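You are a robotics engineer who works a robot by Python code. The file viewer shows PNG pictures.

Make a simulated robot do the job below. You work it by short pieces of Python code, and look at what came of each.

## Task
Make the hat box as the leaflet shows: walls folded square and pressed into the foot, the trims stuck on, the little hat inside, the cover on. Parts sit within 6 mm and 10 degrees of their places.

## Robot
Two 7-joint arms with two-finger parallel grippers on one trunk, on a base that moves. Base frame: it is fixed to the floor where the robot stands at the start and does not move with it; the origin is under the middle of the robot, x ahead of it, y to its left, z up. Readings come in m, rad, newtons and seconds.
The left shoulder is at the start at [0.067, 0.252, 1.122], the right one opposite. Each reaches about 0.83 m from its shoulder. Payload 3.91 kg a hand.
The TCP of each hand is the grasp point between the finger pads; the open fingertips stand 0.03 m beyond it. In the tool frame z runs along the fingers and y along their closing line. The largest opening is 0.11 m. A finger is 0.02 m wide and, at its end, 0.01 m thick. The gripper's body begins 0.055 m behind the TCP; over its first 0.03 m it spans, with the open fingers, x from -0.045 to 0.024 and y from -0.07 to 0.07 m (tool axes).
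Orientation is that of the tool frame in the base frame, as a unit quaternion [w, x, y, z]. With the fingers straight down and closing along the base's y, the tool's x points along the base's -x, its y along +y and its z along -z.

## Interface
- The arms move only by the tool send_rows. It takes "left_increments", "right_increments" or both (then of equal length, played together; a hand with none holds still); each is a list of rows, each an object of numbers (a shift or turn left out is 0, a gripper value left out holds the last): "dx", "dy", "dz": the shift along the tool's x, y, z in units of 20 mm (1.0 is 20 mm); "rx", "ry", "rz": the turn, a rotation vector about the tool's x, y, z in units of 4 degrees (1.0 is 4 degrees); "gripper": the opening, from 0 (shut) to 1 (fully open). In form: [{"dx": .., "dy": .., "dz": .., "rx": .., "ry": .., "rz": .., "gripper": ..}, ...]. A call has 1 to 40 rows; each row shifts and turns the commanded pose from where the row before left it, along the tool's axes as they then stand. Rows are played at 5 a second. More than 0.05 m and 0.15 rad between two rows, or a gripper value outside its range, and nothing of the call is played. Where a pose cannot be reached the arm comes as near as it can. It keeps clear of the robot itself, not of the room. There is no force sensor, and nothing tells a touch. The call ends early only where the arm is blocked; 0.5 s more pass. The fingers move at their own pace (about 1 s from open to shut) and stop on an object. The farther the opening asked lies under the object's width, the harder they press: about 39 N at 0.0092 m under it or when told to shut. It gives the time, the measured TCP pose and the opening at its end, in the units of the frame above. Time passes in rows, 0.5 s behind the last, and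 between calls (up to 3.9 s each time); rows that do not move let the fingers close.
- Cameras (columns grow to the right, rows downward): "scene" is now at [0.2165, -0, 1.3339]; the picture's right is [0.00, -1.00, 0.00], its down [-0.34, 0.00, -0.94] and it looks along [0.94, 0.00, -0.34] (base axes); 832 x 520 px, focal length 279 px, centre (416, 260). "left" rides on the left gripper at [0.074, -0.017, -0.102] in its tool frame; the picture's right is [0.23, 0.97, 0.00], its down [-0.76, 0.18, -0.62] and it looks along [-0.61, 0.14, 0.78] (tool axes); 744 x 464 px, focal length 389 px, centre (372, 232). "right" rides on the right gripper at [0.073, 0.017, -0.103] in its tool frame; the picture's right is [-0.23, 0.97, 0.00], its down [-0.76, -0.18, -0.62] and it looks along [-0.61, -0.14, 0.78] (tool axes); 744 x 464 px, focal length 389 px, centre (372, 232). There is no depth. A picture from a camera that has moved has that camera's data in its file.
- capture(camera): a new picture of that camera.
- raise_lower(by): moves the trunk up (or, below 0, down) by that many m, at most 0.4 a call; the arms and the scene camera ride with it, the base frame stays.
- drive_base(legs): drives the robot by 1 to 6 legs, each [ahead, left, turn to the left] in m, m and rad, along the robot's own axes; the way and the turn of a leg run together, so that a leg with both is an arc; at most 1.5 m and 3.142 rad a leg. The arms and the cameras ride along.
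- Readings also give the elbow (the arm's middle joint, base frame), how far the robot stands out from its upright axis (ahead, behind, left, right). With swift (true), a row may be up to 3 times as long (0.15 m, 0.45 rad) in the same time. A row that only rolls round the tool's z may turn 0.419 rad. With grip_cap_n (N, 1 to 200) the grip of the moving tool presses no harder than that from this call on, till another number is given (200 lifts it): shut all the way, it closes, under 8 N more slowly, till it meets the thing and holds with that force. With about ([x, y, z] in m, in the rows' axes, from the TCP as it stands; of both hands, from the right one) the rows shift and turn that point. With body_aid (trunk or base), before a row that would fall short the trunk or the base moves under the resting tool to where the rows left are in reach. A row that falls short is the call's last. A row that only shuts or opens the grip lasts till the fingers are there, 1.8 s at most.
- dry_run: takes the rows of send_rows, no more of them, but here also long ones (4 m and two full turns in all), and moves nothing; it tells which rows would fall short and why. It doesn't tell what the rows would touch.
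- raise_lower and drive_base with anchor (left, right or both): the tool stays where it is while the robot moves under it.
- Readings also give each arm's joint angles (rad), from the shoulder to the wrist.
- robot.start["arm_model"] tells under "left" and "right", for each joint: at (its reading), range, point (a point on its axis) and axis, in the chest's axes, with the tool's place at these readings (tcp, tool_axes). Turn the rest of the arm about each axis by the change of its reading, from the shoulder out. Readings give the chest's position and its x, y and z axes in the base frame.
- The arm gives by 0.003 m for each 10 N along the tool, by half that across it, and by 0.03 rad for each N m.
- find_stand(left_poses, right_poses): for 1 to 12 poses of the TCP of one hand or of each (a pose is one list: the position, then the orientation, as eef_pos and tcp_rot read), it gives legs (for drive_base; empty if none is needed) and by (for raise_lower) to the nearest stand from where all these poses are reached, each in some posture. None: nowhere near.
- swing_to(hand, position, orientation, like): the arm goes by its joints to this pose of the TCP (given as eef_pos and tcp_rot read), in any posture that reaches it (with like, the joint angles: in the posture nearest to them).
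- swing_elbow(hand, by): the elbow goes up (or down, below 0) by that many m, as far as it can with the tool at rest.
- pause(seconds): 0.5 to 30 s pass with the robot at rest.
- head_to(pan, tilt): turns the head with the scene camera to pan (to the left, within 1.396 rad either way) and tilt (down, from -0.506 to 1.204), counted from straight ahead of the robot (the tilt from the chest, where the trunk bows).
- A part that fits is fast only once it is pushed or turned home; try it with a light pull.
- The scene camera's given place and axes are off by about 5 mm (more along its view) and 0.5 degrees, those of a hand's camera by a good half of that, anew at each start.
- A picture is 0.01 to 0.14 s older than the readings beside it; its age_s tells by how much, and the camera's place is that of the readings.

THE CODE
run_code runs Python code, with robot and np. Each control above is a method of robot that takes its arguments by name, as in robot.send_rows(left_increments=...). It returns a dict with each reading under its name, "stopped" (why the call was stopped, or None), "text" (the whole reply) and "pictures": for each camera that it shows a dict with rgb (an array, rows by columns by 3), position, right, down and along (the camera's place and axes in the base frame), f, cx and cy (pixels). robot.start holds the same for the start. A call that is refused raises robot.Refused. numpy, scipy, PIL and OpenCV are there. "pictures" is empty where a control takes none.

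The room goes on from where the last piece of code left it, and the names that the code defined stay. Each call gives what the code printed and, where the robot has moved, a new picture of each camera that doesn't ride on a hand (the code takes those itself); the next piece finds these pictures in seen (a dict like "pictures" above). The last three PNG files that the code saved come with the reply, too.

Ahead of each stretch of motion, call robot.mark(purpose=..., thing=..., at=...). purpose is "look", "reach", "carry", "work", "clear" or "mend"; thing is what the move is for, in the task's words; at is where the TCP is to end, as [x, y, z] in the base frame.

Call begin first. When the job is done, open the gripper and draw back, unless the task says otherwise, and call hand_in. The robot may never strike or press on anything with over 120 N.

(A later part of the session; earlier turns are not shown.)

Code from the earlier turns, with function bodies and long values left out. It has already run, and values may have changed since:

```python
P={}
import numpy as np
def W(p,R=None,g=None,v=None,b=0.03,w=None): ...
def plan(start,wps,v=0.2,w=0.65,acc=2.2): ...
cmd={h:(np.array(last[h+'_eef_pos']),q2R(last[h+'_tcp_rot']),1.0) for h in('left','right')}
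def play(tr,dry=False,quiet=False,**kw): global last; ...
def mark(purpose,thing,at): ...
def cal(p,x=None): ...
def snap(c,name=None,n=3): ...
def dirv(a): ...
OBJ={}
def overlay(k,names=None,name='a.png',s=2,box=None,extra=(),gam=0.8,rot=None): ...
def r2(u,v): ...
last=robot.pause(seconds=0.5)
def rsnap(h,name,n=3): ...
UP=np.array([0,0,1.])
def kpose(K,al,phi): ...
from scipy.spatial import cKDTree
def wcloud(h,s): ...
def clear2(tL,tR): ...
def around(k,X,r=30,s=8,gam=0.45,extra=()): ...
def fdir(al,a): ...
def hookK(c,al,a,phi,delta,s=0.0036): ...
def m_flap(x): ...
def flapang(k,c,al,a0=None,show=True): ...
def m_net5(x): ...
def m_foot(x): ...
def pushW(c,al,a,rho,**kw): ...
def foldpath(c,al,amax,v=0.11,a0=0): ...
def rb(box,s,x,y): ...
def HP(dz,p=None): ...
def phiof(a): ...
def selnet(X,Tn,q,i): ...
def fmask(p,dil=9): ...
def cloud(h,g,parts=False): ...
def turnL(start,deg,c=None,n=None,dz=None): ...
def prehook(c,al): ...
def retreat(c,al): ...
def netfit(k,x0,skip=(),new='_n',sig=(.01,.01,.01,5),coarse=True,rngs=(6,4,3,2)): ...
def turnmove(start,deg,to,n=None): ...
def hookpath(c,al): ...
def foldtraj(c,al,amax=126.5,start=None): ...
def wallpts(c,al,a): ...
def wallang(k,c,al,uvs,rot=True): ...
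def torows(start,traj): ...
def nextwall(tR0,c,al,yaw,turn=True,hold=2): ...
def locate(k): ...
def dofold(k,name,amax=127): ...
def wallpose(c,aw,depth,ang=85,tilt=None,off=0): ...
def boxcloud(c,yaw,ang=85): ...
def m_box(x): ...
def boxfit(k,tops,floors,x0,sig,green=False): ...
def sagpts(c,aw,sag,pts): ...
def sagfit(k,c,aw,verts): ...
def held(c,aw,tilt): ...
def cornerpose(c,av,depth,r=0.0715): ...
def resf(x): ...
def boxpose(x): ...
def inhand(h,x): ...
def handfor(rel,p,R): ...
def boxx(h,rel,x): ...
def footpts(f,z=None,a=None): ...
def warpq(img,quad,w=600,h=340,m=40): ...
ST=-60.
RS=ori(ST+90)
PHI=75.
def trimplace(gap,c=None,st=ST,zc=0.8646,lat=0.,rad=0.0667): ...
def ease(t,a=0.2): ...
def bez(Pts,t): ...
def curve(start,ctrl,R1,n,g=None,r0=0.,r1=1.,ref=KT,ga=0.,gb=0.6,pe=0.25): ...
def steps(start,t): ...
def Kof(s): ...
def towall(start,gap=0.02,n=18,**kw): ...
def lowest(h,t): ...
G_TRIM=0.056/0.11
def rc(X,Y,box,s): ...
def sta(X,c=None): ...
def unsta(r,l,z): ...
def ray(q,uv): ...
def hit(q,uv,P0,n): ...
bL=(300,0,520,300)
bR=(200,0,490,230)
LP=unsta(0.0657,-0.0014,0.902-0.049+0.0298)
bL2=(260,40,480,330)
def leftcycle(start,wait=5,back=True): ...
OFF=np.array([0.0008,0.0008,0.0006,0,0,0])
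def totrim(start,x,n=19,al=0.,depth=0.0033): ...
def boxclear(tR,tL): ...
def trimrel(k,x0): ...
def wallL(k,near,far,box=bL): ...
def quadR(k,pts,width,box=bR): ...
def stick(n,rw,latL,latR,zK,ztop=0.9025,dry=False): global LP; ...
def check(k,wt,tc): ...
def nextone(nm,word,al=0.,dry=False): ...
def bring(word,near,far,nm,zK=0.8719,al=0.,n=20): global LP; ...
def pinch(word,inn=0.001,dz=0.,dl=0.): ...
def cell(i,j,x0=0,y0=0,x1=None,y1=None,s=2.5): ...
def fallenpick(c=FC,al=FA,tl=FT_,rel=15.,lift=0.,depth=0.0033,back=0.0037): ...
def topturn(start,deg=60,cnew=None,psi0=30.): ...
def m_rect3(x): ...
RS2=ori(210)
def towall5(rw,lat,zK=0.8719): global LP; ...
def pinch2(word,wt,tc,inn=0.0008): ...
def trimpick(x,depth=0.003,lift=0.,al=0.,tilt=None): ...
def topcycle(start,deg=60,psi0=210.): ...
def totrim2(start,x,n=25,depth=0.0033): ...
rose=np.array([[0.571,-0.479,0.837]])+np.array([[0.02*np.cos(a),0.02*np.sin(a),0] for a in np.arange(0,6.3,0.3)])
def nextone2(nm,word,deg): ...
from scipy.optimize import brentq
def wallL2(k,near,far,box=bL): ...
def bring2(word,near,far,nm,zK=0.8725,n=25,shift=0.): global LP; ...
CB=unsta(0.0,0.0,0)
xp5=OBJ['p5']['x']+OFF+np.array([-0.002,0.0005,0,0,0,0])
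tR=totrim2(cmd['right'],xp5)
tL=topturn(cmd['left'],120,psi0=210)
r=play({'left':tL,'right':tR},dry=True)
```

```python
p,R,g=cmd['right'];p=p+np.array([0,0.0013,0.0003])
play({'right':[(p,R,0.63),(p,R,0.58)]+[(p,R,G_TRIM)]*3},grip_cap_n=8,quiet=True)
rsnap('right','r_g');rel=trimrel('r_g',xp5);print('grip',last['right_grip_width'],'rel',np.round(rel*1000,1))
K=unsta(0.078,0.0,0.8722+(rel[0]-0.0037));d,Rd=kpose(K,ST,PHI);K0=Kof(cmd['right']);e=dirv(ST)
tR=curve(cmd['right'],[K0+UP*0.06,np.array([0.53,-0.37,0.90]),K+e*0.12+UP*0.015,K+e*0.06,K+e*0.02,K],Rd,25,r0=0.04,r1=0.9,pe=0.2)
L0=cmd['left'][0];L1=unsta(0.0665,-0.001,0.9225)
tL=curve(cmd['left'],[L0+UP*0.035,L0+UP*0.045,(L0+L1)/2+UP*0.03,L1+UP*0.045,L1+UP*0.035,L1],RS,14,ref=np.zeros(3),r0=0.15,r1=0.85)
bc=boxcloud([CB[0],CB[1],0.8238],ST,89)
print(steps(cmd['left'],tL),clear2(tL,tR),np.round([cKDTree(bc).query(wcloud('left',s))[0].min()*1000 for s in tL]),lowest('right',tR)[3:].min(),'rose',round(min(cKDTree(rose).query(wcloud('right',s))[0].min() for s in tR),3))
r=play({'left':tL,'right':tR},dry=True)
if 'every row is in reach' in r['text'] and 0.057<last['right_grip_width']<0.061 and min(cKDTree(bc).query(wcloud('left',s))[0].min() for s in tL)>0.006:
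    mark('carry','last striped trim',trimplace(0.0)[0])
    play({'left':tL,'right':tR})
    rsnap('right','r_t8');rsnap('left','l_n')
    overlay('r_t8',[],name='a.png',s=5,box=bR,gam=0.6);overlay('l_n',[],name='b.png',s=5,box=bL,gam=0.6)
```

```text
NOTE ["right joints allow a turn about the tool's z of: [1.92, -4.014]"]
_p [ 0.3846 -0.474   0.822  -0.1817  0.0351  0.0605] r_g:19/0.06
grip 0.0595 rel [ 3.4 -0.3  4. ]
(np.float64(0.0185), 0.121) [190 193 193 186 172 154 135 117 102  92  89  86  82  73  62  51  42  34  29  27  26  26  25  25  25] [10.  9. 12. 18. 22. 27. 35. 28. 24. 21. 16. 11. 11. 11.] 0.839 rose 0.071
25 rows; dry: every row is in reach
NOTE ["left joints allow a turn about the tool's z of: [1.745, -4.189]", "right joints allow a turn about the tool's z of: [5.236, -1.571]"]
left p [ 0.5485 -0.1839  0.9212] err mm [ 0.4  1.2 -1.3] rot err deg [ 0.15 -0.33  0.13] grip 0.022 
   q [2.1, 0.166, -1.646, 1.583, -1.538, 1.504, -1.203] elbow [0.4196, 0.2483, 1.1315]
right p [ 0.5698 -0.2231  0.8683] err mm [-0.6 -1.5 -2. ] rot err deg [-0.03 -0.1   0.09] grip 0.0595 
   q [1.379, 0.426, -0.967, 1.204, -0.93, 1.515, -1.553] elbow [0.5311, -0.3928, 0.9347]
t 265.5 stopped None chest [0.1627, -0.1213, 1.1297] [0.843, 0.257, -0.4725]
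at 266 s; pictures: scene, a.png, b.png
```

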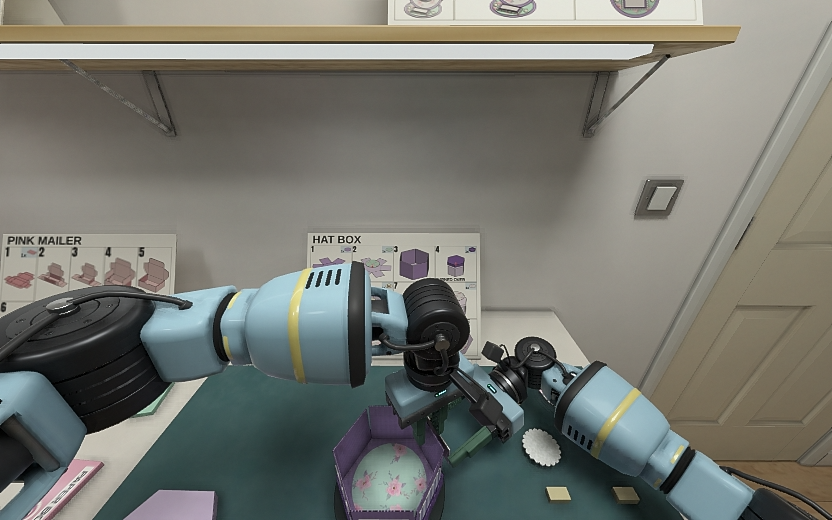

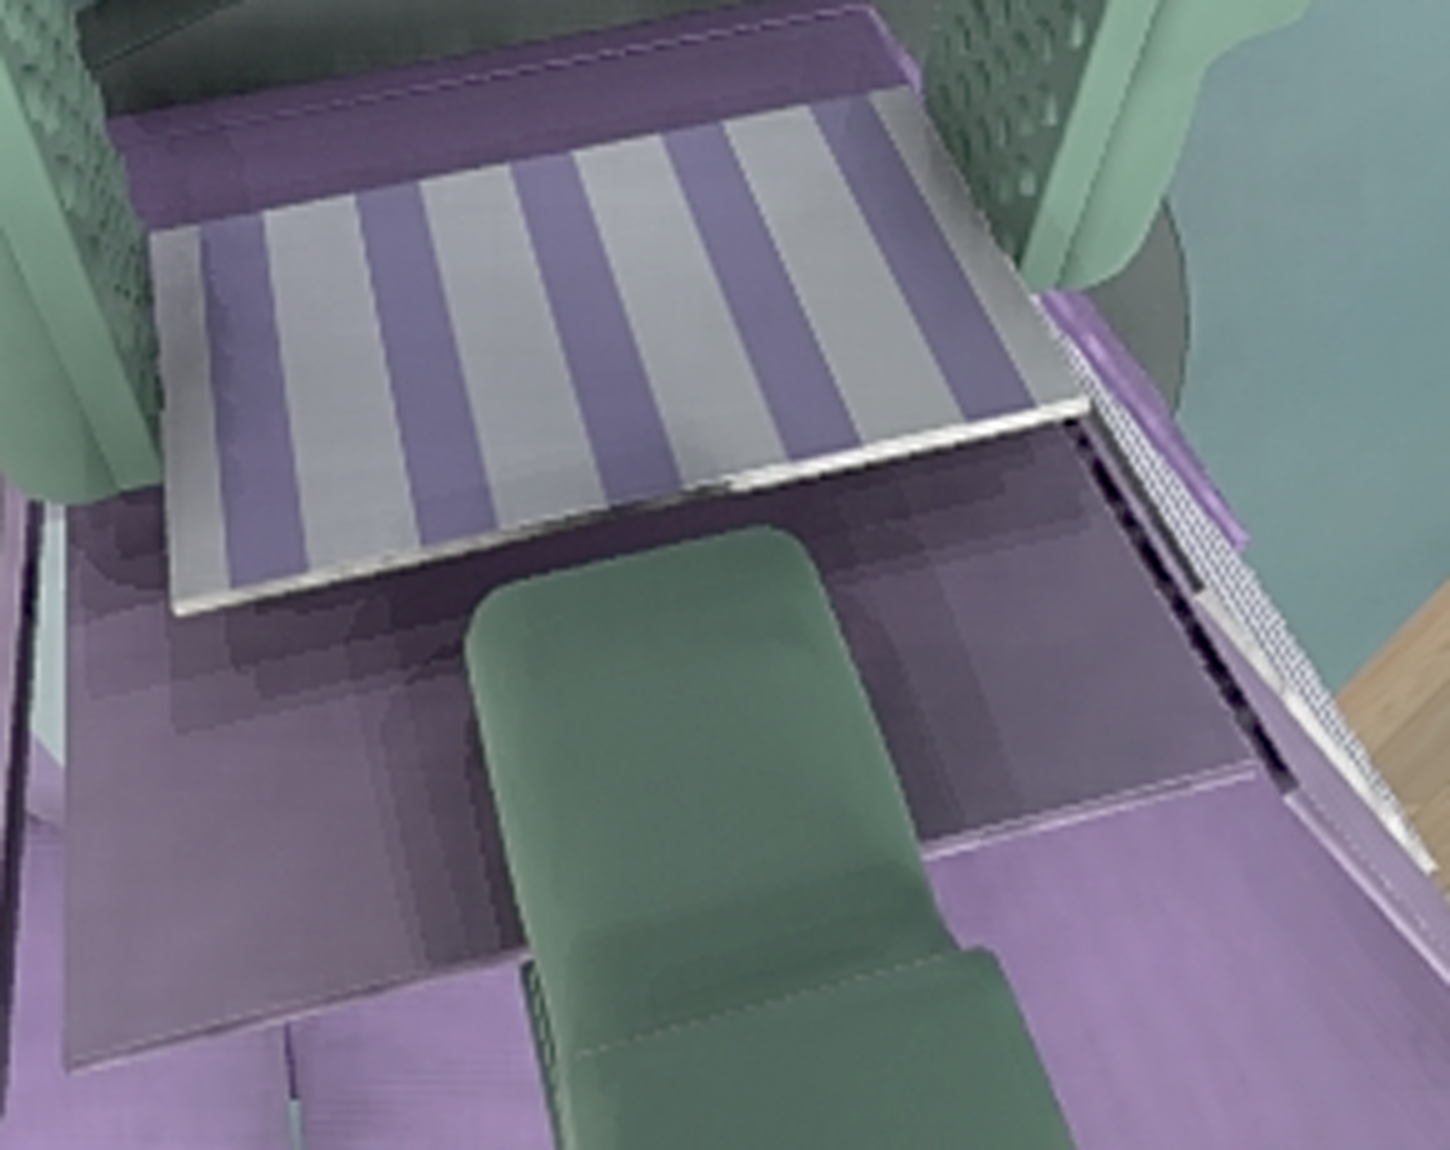

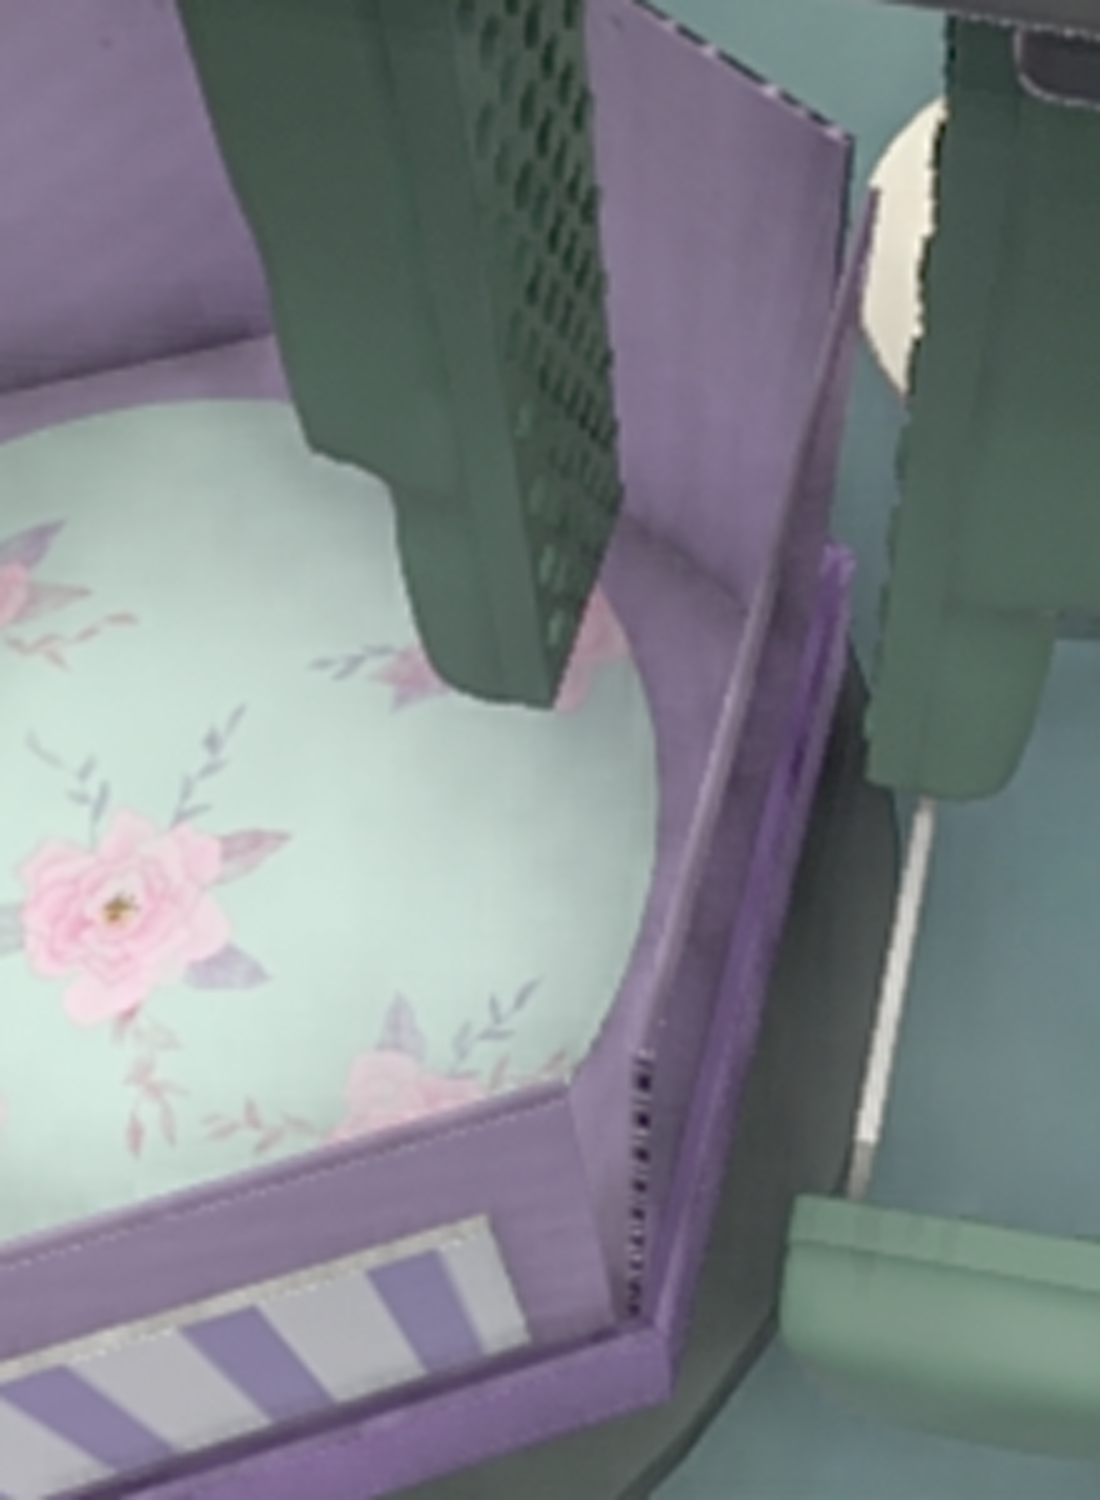

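```python
wl=wallL2('l_n',(644,1048),(875,187));wr=quadR('r_t8',[(1253,765),(66,1066)],0.0727);tr=quadR('r_t8',[(911,86),(150,236),(1091,397),(174,602)],0.0602)
Kc=sta(Kof(cmd['right']));print(wl,wr,tr,Kc)
rw=wl[0]-0.0018
d,Rd=kpose(unsta(rw+0.0006,Kc[1]+wr[1]-tr[1],Kc[2]+(wr[2]-tr[2])-0.0362),ST,PHI);LP=unsta(rw,wl[1],wl[2]-0.048+0.0298)
tR=plan(cmd['right'],[W(d,Rd,v=0.04)],0.2,0.65);tL=[cmd['left']]*(len(tR)-1)+plan(cmd['left'],[W(LP,RS,v=0.08)],0.2,0.65)
print(rw,clear2(tL,tR))
r=play({'left':tL,'right':tR},dry=True)
if 'every row is in reach' in r['text'] and abs(rw-0.067)<0.003:
    play({'left':tL,'right':tR})
    rsnap('right','r_s');rsnap('left','l_s')
    overlay('r_s',[],name='a.png',s=5,box=bR,gam=0.6);overlay('l_s',[],name='b.png',s=5,box=bL2,gam=0.6)
```

```text
left: top corners [ 0.0688 -0.036   0.9029] [0.0692 0.0383 0.9029]
right: [[0.0696, -0.0335, 0.9053], [0.0696, 0.0392, 0.9053]]
right: [[0.0826, -0.0305, 0.8518], [0.0826, 0.0297, 0.8519], [0.0826, -0.0305, 0.8855], [0.0826, 0.0297, 0.8855]]
[0.069  0.0012 0.9029] [0.0696 0.0029 0.9053] [ 0.0826 -0.0004  0.8687] [0.078  0.     0.8719]
0.06721498261634985 [24 21 18 15 16 16 16]
7 rows; dry: every row is in reach
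NOTE ["left joints allow a turn about the tool's z of: [1.745, -4.189]", "right joints allow a turn about the tool's z of: [5.236, -1.571]"]
left p [ 0.5509 -0.1841  0.8828] err mm [ 0.6  0.5 -1.9] rot err deg [ 0.27 -0.32  0.13] grip 0.022 
   q [2.042, 0.161, -1.686, 1.566, -1.595, 1.454, -1.21] elbow [0.4183, 0.2435, 1.1098]
right p [ 0.5679 -0.2122  0.8685] err mm [-0.2 -1.  -2.2] rot err deg [-0.03 -0.1   0.09] grip 0.0595 
   q [1.377, 0.412, -0.972, 1.211, -0.939, 1.497, -1.543] elbow [0.5284, -0.3862, 0.9364]
t 267.2 stopped None chest [0.1627, -0.1212, 1.1297] [0.843, 0.257, -0.4726]
at 267 s; pictures: scene, a.png, b.png
```

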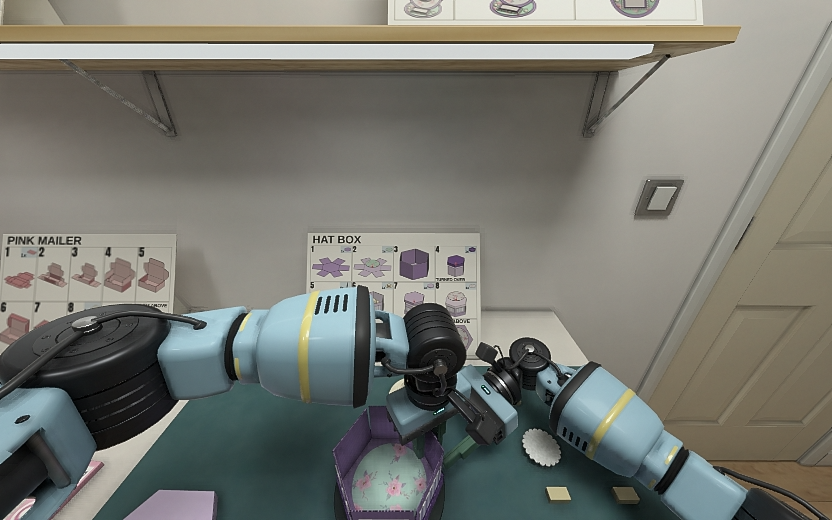

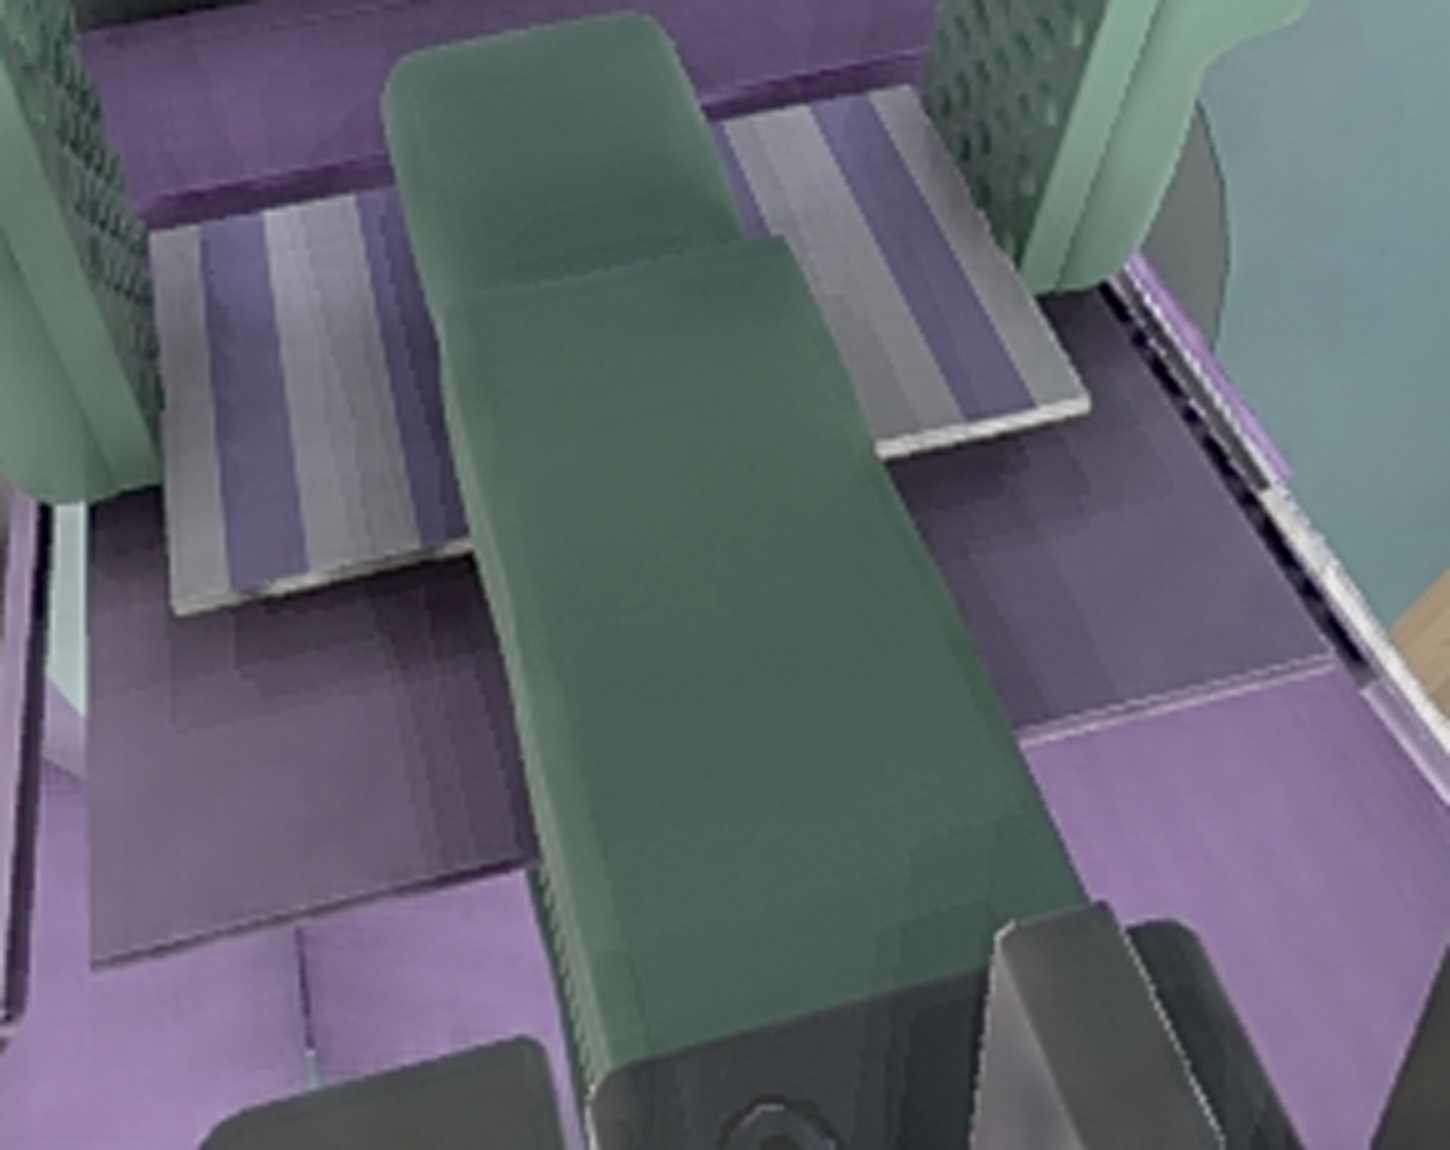

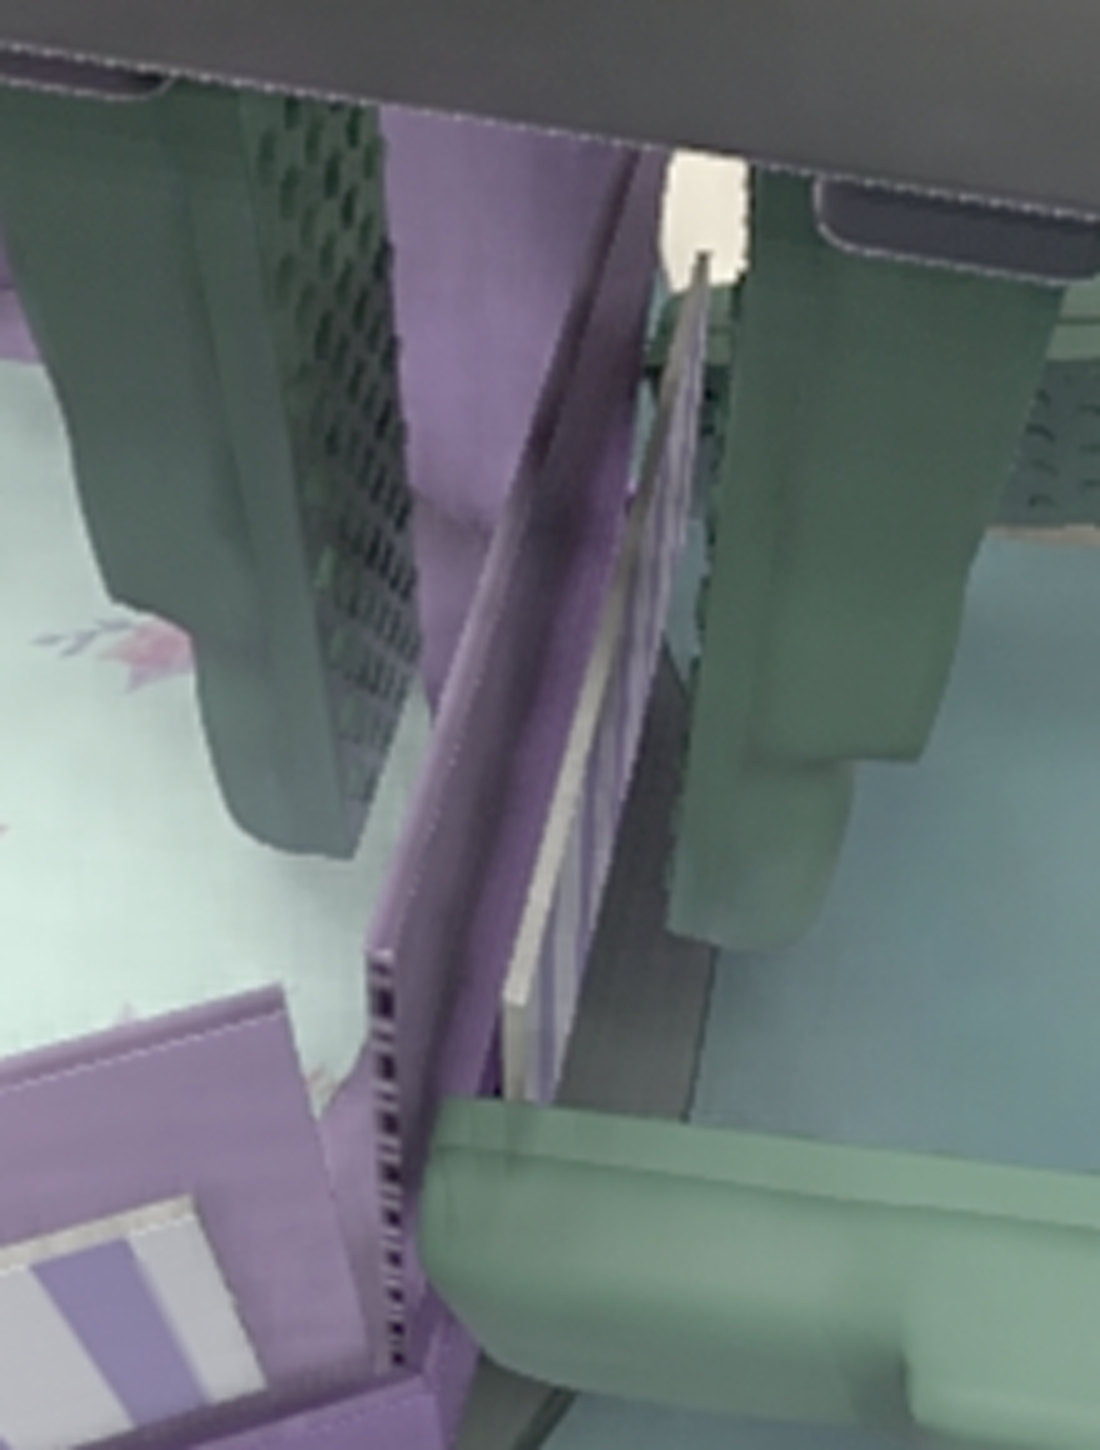

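```python
pinch2('last',[(1330,657),(93,963)],[(911,86),(150,236),(1091,397),(174,602)],inn=0.0012)
```

```text
right: [[0.069, -0.0338, 0.9056], [0.069, 0.0389, 0.9055]]
right: [[0.0724, -0.0273, 0.8522], [0.0724, 0.0329, 0.8523], [0.0724, -0.0273, 0.8859], [0.0724, 0.0329, 0.8859]]
wall [0.069  0.0026 0.9056] trim [0.0724 0.0028 0.8691] dl,dz -0.0002 0.0003 K [0.0678 0.0032 0.8723] L [0.0672 0.0012 0.8847]
NOTE ["left joints allow a turn about the tool's z of: [1.745, -4.189]", "right joints allow a turn about the tool's z of: [5.236, -1.571]"]
NOTE ["left joints allow a turn about the tool's z of: [1.745, -4.189]"]
NOTE ["left joints allow a turn about the tool's z of: [1.745, -4.189]"]
pinch [0.0016, 0.0025, 0.0025] right 0.0569 0.0574
NOTE ["left joints allow a turn about the tool's z of: [1.745, -4.189]", "right joints allow a turn about the tool's z of: [5.236, -1.571]"]
open 0.0068 0.0653 271.9
at 272 s; pictures: scene, a.png, b.png
```

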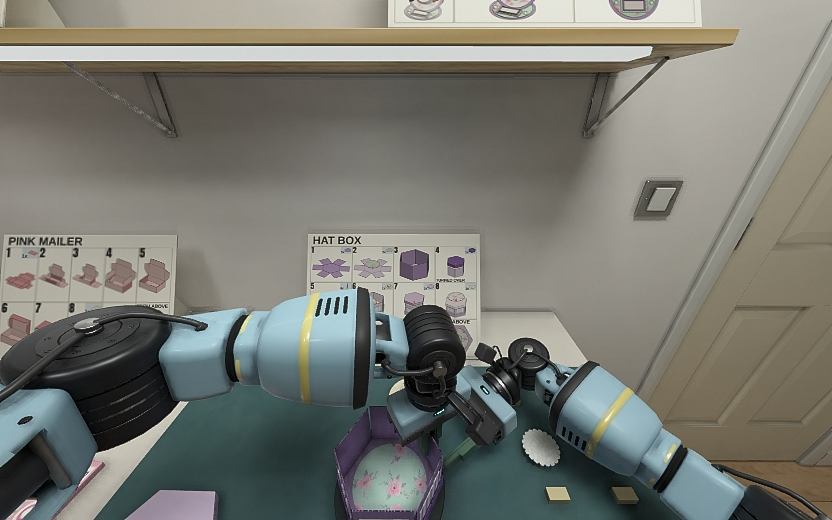

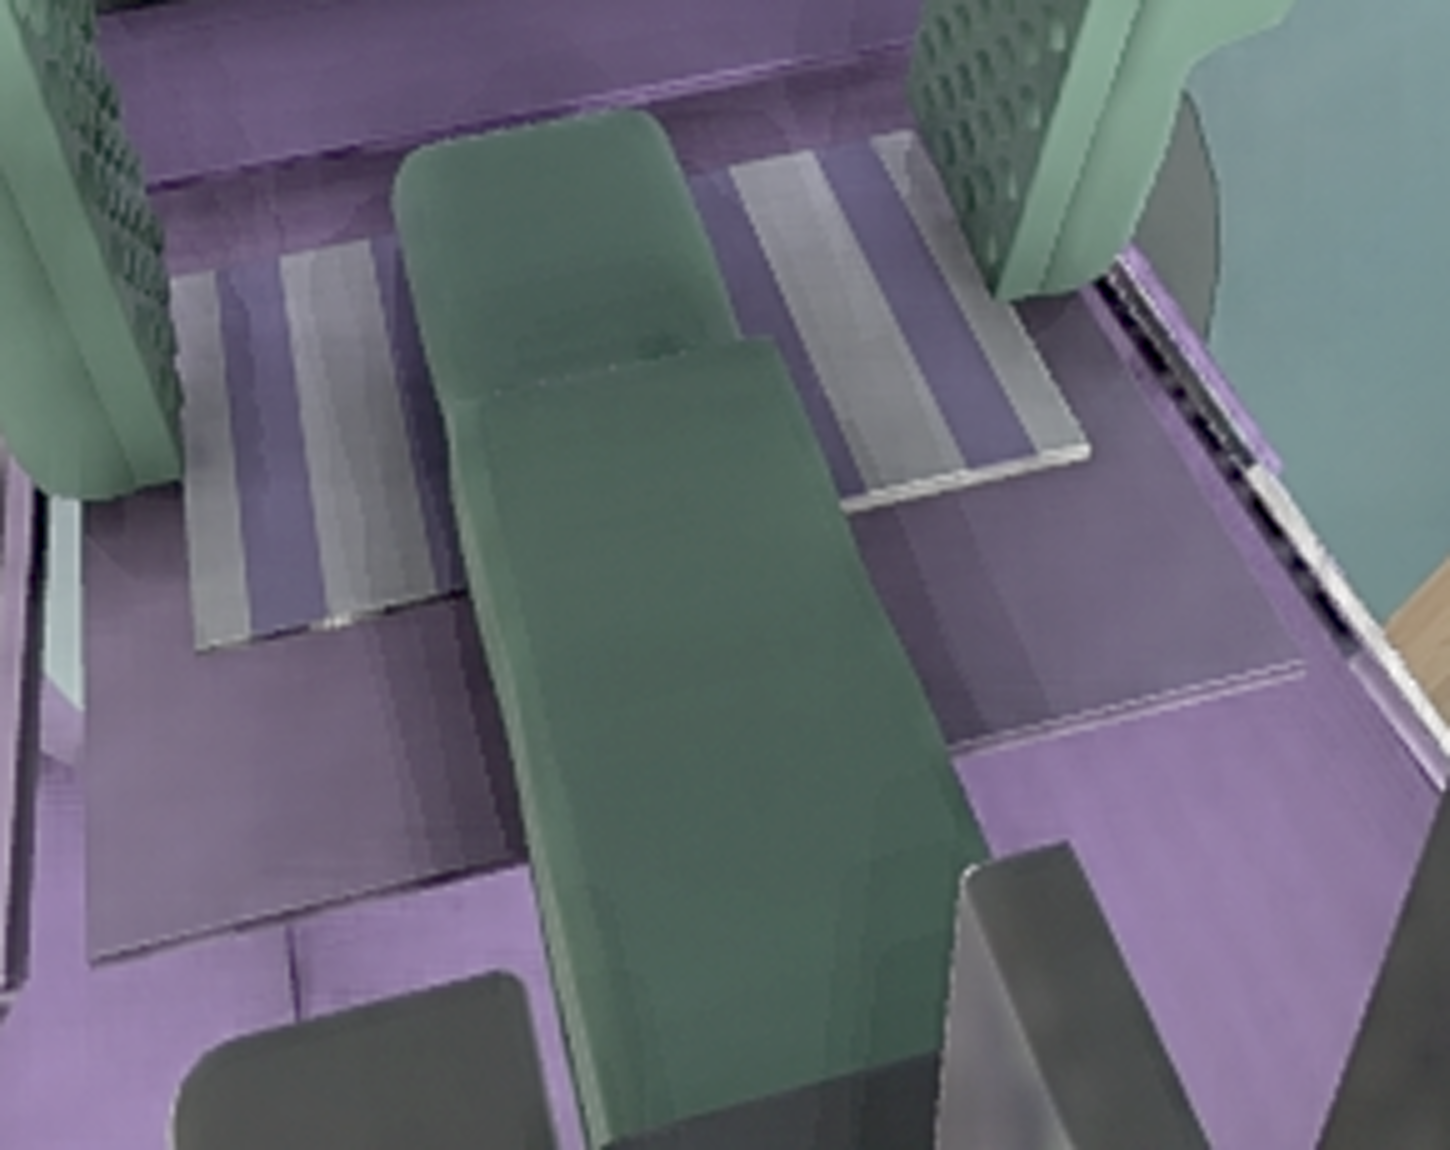

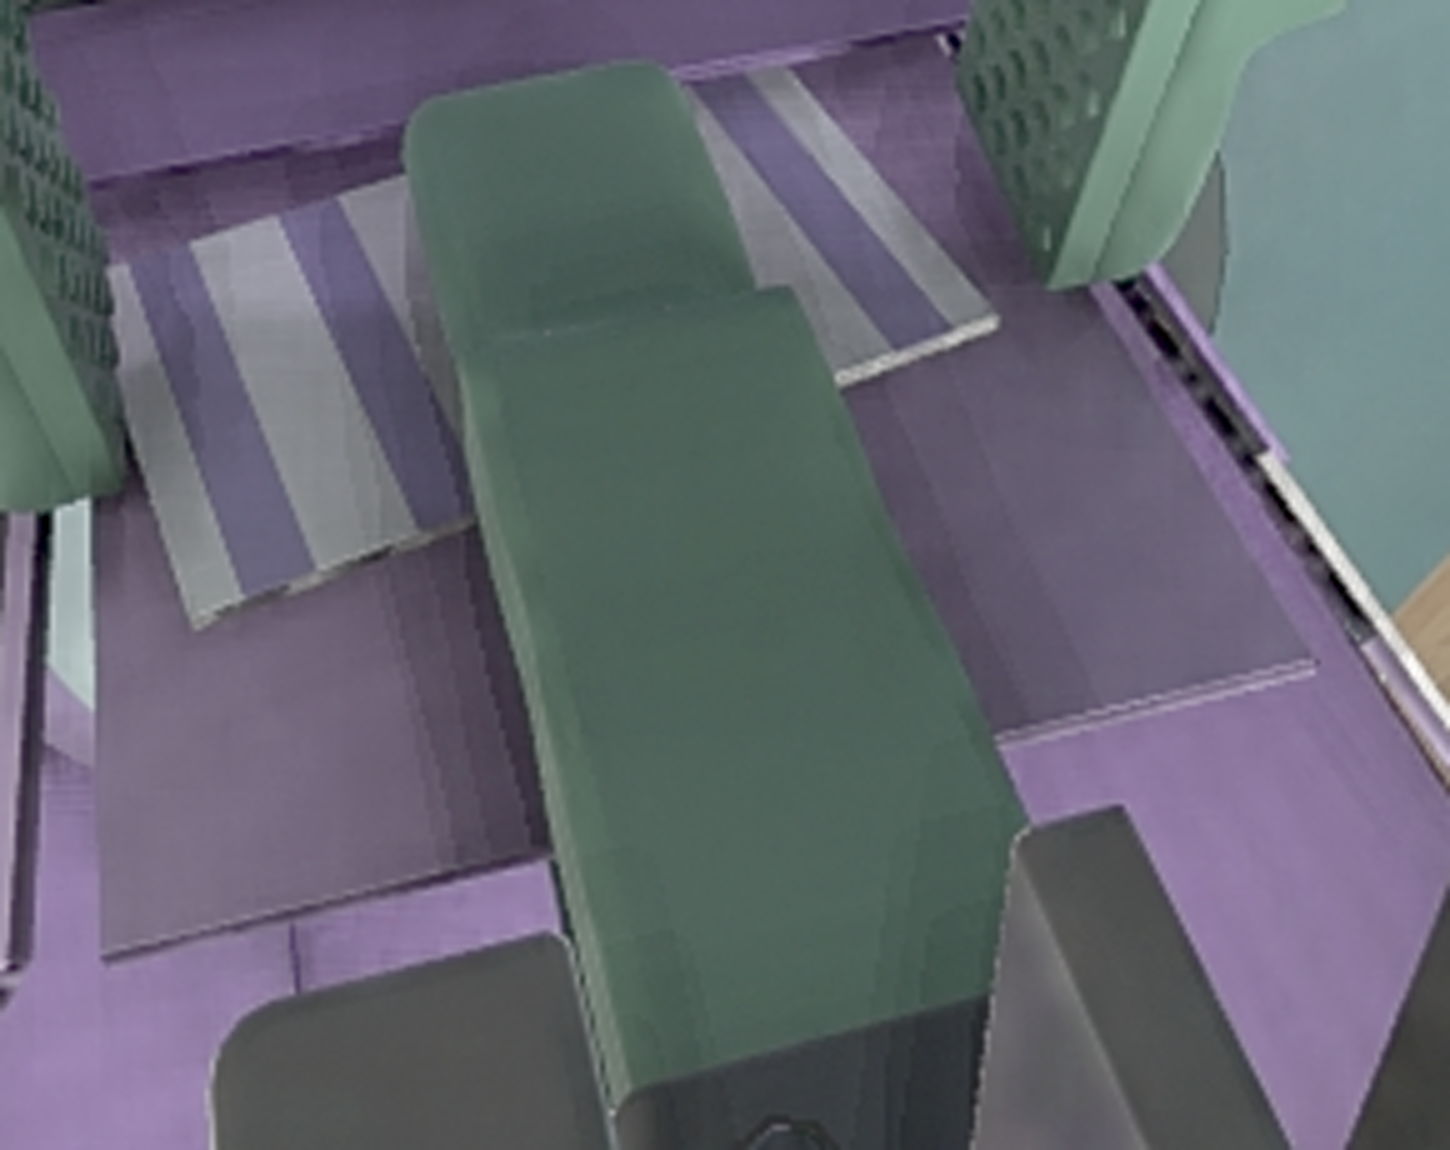

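```python
print([k for k in P]);
import types
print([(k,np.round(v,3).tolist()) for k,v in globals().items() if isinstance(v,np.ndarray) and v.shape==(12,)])
overlay('l_qlast',[],name='a.png',s=5,box=bL2,gam=0.6)
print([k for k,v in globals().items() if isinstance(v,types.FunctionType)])
```

```text
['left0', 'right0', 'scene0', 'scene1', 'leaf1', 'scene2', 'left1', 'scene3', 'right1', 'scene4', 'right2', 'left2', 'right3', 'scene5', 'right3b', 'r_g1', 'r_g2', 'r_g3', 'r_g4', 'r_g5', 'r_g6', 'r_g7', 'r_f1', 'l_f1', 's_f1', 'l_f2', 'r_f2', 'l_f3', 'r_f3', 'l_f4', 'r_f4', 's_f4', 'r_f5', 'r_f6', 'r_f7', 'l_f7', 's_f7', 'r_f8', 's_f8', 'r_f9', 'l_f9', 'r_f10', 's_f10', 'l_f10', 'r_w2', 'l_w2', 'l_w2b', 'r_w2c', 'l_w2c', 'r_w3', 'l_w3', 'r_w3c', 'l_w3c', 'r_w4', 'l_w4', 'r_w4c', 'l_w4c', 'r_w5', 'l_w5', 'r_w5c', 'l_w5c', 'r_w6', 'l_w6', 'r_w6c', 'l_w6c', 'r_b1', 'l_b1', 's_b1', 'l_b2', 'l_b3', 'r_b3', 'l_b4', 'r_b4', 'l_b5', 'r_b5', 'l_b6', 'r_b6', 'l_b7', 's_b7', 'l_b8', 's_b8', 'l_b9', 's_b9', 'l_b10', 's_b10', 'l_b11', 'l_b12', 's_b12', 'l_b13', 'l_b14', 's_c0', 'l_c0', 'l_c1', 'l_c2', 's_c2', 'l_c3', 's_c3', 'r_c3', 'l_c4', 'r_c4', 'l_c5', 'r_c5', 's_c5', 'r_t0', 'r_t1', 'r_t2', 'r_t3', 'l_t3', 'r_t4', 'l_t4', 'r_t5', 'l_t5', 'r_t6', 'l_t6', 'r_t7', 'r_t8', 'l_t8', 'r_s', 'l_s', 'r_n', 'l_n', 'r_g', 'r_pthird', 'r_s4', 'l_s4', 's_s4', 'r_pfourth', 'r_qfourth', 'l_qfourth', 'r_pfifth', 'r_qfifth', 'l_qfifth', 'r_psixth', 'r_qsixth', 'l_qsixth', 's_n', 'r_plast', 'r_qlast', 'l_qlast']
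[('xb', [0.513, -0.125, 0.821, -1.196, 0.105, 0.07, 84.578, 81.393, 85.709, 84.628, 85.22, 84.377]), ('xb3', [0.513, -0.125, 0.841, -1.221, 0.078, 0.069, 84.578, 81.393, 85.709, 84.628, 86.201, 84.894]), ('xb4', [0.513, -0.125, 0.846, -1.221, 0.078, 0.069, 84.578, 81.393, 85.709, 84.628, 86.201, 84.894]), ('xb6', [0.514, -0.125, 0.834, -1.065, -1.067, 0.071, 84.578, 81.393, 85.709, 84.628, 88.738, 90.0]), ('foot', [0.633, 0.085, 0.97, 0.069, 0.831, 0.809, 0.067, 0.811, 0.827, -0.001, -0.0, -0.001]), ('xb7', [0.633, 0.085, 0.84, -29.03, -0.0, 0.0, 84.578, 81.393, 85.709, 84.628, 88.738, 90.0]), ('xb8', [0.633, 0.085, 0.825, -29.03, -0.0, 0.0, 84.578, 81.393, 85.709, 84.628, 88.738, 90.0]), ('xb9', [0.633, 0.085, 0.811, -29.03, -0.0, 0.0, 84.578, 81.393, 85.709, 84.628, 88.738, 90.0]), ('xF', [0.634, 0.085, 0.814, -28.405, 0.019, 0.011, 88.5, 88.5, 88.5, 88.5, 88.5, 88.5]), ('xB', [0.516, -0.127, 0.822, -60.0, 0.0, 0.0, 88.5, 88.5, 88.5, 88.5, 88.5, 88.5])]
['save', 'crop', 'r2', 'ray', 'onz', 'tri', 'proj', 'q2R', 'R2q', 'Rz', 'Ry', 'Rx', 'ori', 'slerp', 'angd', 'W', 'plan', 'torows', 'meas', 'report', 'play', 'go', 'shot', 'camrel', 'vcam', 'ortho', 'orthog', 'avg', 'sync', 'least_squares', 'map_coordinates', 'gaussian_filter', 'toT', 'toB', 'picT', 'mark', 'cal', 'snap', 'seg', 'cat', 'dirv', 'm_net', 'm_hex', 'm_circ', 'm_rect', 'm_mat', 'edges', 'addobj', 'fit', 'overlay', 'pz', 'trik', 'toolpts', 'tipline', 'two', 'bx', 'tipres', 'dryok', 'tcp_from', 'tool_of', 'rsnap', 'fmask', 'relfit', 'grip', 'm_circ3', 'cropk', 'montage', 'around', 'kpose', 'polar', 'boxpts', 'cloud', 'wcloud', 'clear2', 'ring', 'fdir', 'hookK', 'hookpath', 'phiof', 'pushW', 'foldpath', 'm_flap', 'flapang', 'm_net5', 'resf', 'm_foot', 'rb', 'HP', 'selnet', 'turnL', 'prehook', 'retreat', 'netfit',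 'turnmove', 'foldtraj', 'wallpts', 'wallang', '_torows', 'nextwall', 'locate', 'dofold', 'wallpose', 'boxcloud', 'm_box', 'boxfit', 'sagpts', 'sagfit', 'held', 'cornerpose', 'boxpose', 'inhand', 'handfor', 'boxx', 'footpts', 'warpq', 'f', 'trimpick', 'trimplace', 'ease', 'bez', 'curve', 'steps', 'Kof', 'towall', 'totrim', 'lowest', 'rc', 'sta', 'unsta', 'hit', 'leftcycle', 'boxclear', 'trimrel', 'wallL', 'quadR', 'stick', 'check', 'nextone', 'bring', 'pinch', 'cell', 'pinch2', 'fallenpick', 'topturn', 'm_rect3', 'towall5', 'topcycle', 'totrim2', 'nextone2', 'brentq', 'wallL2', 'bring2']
at 272 s; pictures: a.png
```

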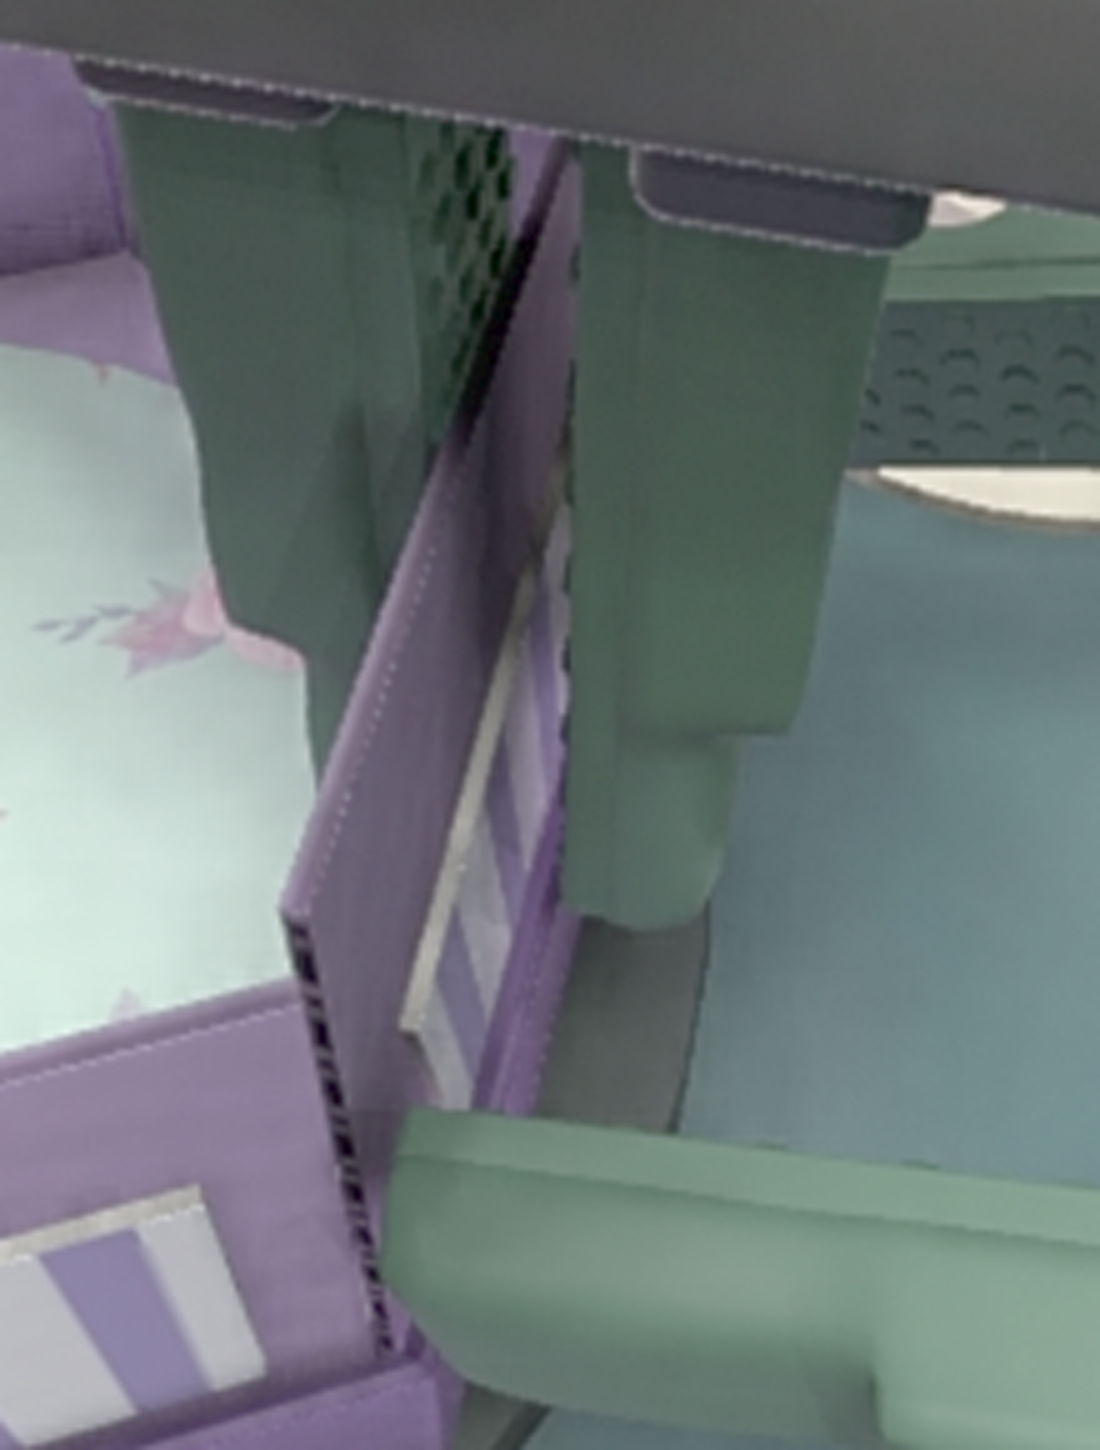

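```python
overlay('r_w2',[],name='a.png',s=1.5);overlay('l_w2',[],name='b.png',s=1.5)
q=cal(P['r_qlast'])
wr=quadR('r_qlast',[(1314,662),(103,957)],0.0727)
for r in (0.066,0.067,0.068):
    A,B,C=[sta(hit(q,rc(*X,bR,5),unsta(r,0,0),dirv(ST))) for X in [(997,316),(194,624),(108,268)]]
    print(r,np.round([A,B,C],4).tolist(),np.linalg.norm(A-B),np.linalg.norm(B-C),np.degrees(np.arctan2(B[2]-A[2],B[1]-A[1])),'centre',np.round((A+C)/2,4))
print('K',sta(Kof(cmd['right'])),'L',sta(cmd['left'][0]))
ql=cal(P['l_qlast']);print('left wall',[np.round(sta(hit(ql,rc(*X,bL2,5),[0,0,0.9029],UP)),4) for X in [(294,915),(562,145)]])
print('left trim',[np.round(sta(hit(ql,rc(*X,bL2,5),[0,0,z],UP)),4) for X,z in [((412,1028),0.8735),((530,570),0.879)]])
```

```text
right: [[0.0656, -0.0342, 0.9047], [0.0656, 0.0385, 0.9044]]
0.066 [[0.066, -0.0268, 0.8732], [0.066, 0.0322, 0.8842], [0.066, 0.0367, 0.8496]] 0.05996587106096835 0.034901888412058275 10.589278642596067 centre [0.066  0.005  0.8614]
0.067 [[0.067, -0.0263, 0.8741], [0.067, 0.0321, 0.885], [0.067, 0.0365, 0.8507]] 0.059393816019221175 0.03456893566945044 10.589278642596135 centre [0.067  0.0051 0.8624]
0.068 [[0.068, -0.0259, 0.8749], [0.068, 0.0319, 0.8857], [0.068, 0.0363, 0.8518]] 0.05882176097747402 0.0342359829268426 10.58927864259609 centre [0.068  0.0052 0.8634]
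K [0.0666 0.003  0.8726] L [0.0672 0.001  0.8847]
left wall [array([ 0.0641, -0.0352,  0.9029]), array([0.0644, 0.0194, 0.9029])]
left trim [array([ 0.0661, -0.0273,  0.8735]), array([0.0661, 0.0037, 0.879 ])]
at 272 s; pictures: a.png, b.png
```

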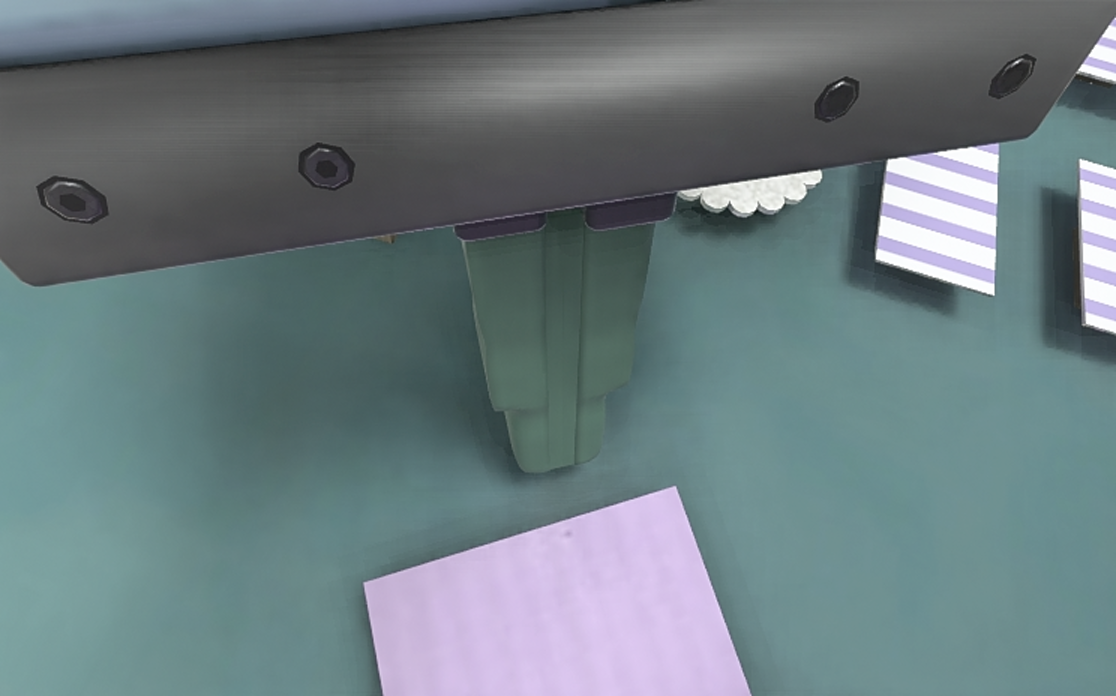

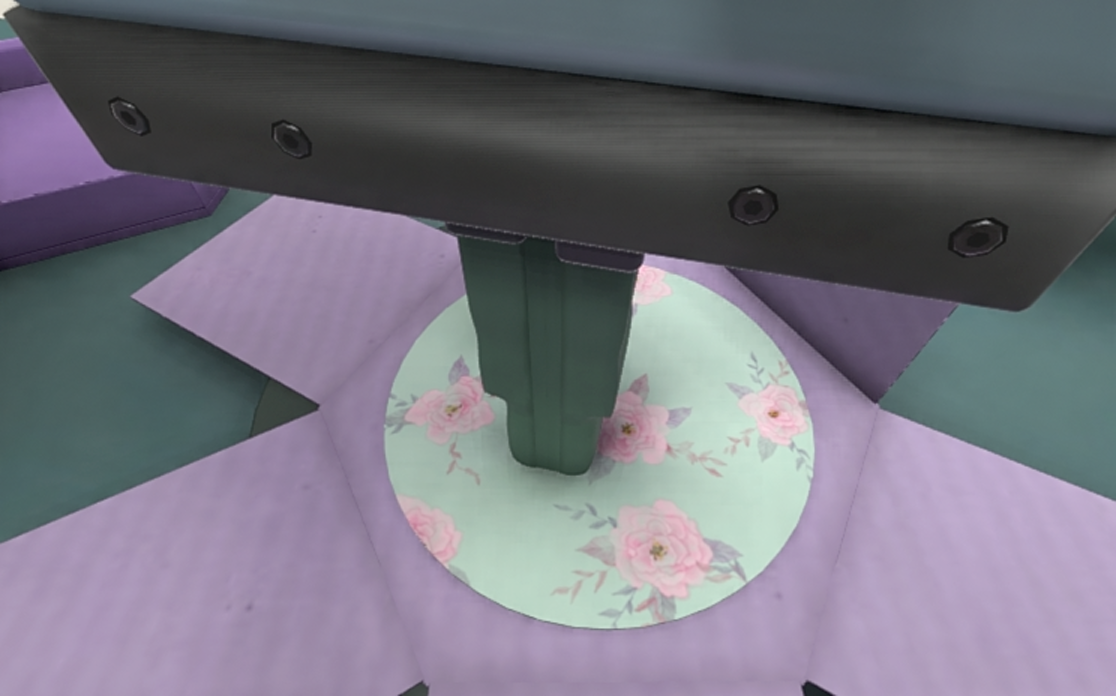

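```python
def az(v): return round(np.degrees(np.arctan2(v[1],v[0])),1)
q=cal(P['l_w2']);f15=lambda X,Y,z:hit(q,r2(X/0.75,Y/0.75),[0,0,z],UP)
c0=f15(628,429,0.822);c1=f15(775,412,0.822);v1=f15(878,403,0.821);v2=f15(320,406,0.821);c=(v1+v2)/2
print('early: flower dir',az(c1-c0),'vertex az',az(v1-c),'-> folded wall az',az(v1-c)+30)
q=cal(P['l_c5']);c0=hit(q,r2(519,677),[0,0,0.824],UP);c1=hit(q,r2(663,622),[0,0,0.824],UP);print('late: flower dir',az(c1-c0),'wall 1 at -60, wall 2 at 0')
```

```text
early: flower dir -77.4 vertex az -84.5 -> folded wall az -54.5
late: flower dir -23.5 wall 1 at -60, wall 2 at 0
at 272 s; pictures: none, as the robot has not moved
```

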